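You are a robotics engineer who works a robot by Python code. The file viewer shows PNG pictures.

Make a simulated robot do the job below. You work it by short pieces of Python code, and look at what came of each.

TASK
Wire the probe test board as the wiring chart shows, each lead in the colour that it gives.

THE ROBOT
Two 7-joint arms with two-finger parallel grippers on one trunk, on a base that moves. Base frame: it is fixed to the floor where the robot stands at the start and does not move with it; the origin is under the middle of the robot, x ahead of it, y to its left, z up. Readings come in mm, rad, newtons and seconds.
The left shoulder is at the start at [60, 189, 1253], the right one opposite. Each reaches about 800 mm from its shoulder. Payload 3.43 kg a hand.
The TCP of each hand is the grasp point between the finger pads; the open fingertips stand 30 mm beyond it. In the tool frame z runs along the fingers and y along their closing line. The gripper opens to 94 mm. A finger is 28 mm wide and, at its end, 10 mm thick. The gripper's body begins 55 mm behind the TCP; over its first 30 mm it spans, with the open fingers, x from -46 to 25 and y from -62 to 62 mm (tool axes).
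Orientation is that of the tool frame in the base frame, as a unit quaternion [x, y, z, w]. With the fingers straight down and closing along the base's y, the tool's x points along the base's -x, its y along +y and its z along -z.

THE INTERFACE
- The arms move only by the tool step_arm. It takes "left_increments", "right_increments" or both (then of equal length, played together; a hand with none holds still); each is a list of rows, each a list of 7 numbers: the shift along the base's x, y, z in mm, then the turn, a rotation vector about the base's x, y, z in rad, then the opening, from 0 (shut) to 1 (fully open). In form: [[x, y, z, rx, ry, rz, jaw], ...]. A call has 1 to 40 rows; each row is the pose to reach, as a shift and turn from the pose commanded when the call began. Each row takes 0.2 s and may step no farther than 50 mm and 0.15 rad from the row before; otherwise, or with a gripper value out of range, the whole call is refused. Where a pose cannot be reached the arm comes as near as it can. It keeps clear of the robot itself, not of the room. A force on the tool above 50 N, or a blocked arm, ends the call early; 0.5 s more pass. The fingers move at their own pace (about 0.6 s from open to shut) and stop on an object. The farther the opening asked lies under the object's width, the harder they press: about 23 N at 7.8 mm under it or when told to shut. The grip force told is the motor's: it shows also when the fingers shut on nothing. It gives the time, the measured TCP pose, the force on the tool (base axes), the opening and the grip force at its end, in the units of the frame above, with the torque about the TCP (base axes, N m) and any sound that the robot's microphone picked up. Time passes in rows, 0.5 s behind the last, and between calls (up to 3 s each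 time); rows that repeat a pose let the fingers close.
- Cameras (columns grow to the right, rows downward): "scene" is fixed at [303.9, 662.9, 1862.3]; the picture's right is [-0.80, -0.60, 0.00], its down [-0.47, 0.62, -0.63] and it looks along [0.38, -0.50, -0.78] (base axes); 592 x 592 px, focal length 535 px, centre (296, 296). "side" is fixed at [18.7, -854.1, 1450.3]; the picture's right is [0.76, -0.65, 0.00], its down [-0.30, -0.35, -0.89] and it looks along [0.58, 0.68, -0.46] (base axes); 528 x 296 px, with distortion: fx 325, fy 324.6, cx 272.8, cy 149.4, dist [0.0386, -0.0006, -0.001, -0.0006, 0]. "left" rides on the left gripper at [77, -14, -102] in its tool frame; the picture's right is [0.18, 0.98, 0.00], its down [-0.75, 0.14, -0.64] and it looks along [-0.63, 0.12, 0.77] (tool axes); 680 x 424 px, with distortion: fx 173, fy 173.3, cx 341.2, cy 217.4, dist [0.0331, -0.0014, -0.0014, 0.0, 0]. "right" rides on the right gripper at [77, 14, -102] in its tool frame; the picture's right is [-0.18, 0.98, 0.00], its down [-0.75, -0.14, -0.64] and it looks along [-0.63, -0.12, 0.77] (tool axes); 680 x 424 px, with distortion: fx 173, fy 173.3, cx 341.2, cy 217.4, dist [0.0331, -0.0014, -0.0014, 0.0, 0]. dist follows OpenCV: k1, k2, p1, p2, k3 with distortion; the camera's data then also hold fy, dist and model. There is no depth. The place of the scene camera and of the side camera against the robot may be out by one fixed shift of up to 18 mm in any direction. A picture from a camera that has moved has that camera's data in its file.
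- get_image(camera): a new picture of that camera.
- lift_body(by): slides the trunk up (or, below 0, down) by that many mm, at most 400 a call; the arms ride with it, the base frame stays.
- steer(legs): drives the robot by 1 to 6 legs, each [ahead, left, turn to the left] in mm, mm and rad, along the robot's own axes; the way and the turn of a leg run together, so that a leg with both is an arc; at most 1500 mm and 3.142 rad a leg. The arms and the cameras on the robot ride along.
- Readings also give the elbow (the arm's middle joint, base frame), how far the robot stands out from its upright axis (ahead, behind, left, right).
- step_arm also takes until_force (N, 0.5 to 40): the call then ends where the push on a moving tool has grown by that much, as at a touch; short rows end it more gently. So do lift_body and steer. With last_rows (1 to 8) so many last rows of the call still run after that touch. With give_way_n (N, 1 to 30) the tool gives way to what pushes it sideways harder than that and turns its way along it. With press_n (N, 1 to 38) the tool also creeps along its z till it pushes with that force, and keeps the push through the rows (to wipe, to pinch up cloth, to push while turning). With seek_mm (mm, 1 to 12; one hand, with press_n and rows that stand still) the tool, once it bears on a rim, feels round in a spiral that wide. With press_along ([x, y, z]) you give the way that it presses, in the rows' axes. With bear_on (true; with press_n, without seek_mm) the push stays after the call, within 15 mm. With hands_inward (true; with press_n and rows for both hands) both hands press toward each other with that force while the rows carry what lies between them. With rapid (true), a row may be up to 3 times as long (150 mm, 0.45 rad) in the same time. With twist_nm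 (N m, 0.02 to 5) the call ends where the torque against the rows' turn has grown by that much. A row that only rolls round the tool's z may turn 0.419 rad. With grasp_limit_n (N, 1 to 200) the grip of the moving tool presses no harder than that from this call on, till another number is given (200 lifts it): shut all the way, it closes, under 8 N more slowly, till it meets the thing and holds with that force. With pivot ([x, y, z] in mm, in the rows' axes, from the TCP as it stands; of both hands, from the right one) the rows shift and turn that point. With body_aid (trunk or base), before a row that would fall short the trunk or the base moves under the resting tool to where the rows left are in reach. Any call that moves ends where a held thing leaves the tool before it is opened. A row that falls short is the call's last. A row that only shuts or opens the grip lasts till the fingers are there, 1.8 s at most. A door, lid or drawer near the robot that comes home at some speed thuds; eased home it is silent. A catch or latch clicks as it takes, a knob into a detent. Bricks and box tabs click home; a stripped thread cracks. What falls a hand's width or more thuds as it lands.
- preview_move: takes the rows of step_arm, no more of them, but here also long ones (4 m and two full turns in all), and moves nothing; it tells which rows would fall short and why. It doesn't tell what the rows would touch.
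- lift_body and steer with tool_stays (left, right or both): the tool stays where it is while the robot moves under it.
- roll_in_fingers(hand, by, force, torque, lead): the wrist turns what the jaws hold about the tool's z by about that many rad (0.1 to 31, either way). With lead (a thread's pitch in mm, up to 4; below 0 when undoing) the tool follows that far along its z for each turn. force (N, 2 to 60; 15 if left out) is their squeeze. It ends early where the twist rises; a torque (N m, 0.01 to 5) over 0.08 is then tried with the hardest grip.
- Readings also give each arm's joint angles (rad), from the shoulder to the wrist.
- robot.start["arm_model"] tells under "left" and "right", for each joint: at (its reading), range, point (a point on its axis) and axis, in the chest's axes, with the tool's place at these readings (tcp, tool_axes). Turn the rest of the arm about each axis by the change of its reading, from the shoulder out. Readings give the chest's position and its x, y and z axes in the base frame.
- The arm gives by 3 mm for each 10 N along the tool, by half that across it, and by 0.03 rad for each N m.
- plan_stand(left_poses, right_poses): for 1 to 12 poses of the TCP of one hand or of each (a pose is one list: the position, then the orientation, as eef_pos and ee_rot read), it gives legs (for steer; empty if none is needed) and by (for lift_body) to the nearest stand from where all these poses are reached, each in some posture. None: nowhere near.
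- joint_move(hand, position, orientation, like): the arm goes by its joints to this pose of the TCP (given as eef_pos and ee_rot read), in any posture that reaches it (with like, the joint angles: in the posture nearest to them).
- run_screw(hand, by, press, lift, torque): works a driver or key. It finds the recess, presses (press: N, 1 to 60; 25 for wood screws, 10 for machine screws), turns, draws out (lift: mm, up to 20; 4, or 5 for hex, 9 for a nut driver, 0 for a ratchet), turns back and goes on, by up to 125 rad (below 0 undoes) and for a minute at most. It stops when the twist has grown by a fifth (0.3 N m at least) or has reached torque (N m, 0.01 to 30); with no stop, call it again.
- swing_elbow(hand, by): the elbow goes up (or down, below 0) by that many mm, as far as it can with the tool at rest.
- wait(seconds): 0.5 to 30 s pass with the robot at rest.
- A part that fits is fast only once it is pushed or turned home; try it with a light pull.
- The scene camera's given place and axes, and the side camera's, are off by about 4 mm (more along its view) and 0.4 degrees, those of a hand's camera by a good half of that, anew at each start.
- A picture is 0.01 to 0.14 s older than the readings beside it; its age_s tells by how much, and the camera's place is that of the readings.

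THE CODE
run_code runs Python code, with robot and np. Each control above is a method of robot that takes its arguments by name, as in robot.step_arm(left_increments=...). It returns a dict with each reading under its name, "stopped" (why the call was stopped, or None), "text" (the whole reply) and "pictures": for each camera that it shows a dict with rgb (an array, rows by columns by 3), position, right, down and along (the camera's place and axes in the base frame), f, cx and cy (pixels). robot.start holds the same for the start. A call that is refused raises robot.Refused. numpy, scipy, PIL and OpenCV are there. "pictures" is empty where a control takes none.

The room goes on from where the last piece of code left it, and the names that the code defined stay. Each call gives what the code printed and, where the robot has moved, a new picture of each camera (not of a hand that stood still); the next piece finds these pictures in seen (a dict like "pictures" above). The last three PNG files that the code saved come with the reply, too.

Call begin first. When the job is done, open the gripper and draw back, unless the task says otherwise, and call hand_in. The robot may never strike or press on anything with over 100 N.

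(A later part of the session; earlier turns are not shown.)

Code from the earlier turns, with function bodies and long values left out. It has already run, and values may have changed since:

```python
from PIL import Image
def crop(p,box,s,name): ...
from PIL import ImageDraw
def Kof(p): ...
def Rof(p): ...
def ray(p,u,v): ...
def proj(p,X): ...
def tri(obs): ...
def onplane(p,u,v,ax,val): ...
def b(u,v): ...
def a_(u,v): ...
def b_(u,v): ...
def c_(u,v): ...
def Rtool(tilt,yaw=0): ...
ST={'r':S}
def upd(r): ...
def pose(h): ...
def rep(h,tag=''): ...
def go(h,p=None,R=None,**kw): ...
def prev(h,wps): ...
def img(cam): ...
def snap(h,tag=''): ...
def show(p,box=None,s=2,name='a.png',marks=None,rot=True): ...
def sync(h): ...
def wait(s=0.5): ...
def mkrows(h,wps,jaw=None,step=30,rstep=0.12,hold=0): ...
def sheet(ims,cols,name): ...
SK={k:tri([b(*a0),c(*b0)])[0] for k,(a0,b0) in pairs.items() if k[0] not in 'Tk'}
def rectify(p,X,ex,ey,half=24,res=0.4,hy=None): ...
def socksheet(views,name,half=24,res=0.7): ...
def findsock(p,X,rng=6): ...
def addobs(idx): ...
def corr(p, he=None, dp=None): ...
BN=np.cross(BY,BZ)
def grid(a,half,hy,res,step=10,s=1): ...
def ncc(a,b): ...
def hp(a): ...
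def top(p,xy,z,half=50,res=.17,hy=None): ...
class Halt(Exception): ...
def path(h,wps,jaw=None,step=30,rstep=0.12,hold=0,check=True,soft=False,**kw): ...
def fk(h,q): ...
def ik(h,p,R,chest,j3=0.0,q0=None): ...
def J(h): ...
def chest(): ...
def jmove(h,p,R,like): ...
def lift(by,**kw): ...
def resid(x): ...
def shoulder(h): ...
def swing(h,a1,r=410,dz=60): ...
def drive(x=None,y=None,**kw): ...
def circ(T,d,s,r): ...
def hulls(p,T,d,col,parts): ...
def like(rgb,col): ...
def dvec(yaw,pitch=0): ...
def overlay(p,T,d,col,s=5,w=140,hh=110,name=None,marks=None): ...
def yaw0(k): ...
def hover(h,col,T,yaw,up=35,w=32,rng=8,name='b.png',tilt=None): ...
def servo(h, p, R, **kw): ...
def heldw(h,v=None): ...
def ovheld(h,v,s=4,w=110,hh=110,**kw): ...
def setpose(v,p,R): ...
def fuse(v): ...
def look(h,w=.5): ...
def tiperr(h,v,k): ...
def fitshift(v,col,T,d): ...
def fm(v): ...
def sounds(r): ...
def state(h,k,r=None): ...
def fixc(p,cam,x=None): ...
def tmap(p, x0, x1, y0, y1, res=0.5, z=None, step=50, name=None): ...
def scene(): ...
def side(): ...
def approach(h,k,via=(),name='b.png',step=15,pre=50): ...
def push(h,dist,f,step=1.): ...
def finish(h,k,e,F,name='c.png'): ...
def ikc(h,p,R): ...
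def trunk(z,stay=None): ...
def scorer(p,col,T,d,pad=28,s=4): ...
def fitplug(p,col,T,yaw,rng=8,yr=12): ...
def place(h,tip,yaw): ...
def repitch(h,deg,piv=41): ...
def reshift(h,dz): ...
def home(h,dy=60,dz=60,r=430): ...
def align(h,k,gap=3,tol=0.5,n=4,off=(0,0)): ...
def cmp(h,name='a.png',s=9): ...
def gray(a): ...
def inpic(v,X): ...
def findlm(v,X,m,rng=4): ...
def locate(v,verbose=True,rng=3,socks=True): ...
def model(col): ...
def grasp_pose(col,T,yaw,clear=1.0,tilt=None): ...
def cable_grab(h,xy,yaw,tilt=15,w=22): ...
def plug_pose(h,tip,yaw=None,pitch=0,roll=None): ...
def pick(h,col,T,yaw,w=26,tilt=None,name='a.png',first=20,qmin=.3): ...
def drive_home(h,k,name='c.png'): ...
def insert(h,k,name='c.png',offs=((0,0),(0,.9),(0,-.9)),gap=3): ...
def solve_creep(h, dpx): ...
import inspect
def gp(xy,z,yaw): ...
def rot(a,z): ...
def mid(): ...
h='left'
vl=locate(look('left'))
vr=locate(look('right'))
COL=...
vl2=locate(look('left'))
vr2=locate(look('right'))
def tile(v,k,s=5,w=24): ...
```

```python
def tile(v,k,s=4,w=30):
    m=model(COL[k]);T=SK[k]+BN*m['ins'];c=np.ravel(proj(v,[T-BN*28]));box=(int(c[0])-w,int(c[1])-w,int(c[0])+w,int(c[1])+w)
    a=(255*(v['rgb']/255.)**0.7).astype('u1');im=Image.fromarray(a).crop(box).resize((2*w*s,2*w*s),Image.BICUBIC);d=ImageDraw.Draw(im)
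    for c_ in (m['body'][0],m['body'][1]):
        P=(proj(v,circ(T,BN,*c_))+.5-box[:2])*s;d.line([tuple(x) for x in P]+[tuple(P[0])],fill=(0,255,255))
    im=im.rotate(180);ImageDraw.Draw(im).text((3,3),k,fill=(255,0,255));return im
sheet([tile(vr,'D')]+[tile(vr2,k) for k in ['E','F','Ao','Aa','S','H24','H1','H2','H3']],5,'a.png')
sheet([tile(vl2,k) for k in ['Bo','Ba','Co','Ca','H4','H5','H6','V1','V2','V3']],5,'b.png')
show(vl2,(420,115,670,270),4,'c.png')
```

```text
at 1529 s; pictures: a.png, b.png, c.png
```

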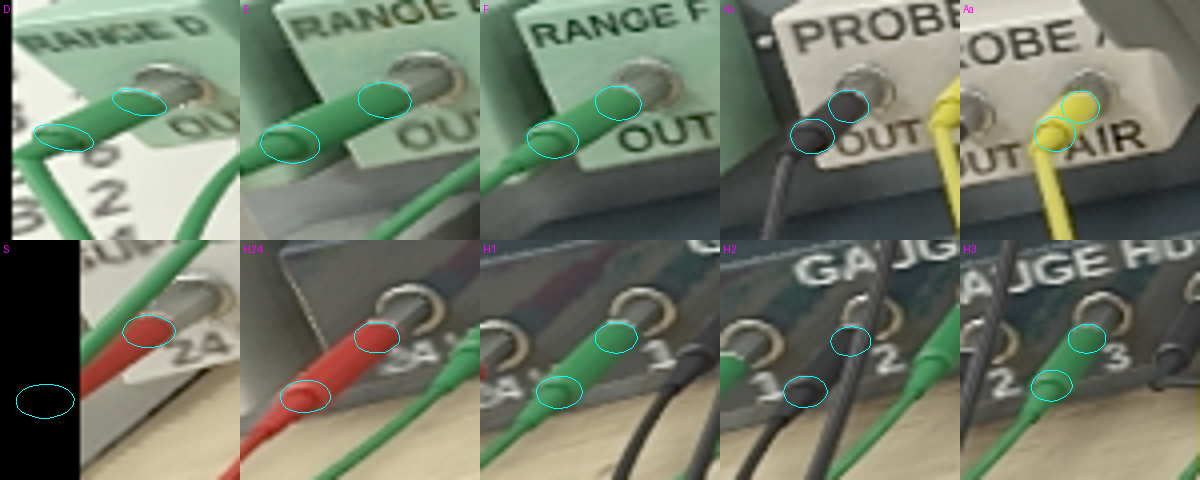

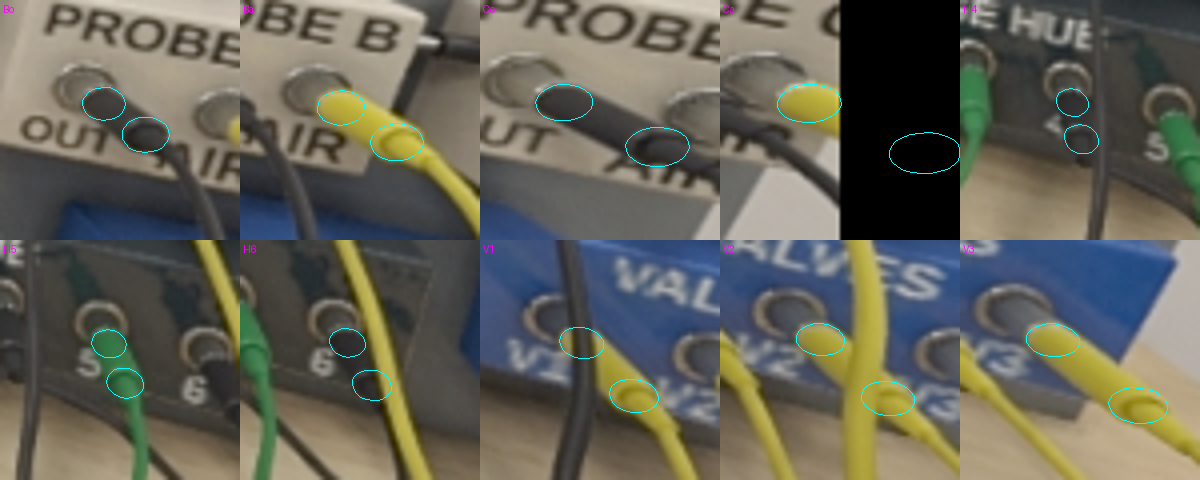

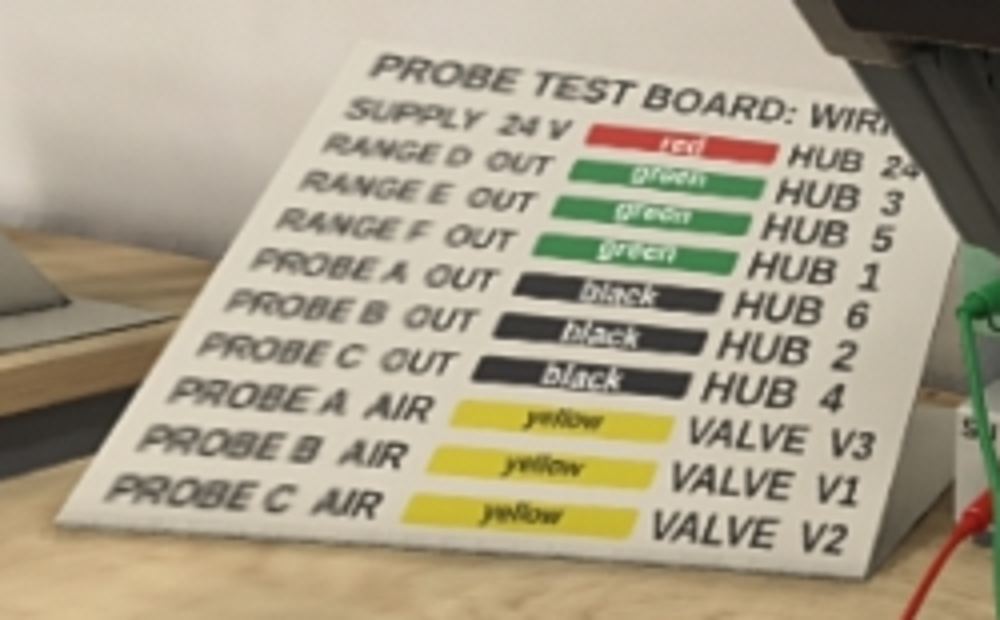

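```python
go('left',[540,60,1200],Rtool(28,5),jaw=1,step=35)
go('right',[540,-450,1200],Rtool(28,-5),jaw=1,step=35)
drive(x=-80,y=-200)
r=wait(3);print(ST['r']['text'][-600:])
crop(scene(),(170,60,490,380),3.4,'a.png')
```

```text
base [-82.4, -198.2, -0.016]
ef_pos: [382.2, -448.7, 1201.2]
right_ee_rot: [0.043, 0.969, -0.01, 0.243]
right_ft_force: [0.4, -0.2, 0.3]
right_mean force: [-0.05, -0.19, -0.09]
right_ft_torque: [0.03, -0.02, 0.0]
right_gripper_width: 94.1
right_gripper_force: 0.1
right_joint angles: [0.148, -0.059, 0.286, 1.822, 0.063, 0.602, -0.117]
right_elbow: [31.6, -397.5, 1473.4]
trunk travel left (down, up): [-743.0, 247.0]
robot x, y, heading: [-82.4, -198.2, -0.016]
stands out: [501.0, 246.0, 331.0, 305.0]
chest position: [-83.8, -199.9, 1171.0]
chest axes: [[0.9999, -0.0135, -0.001], [0.0135, 0.9999, -0.0001], [0.001, 0.0, 1.0]]
at 1538 s; pictures: scene, right, left, side, a.png
```

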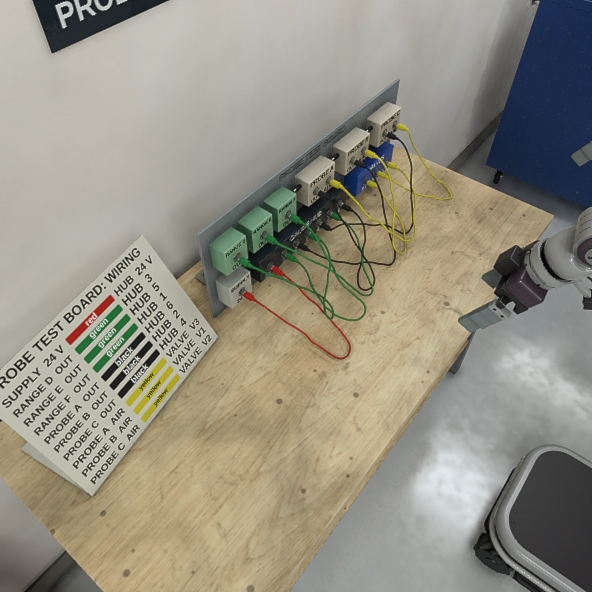

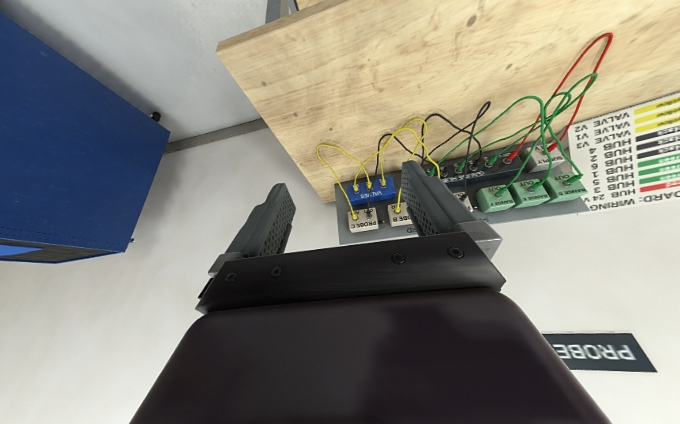

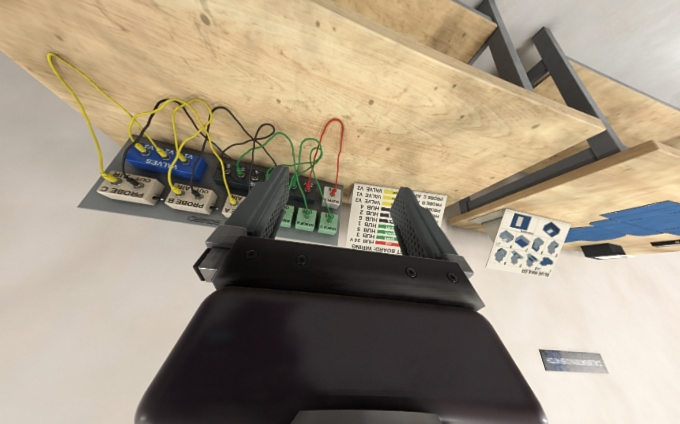

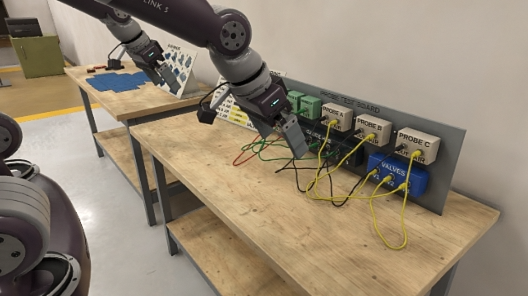

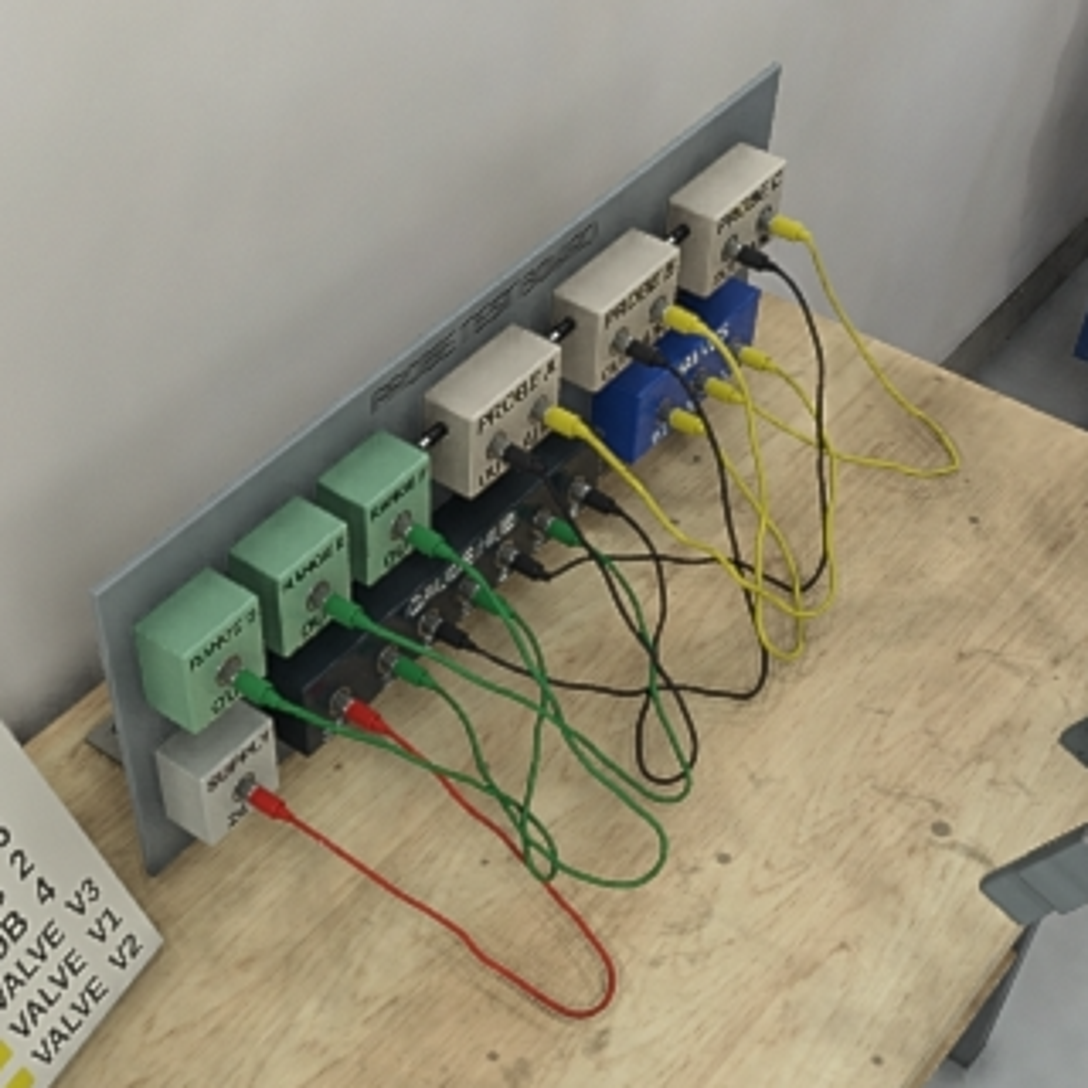

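Request:
hand_in()

```text
Handed in.
```

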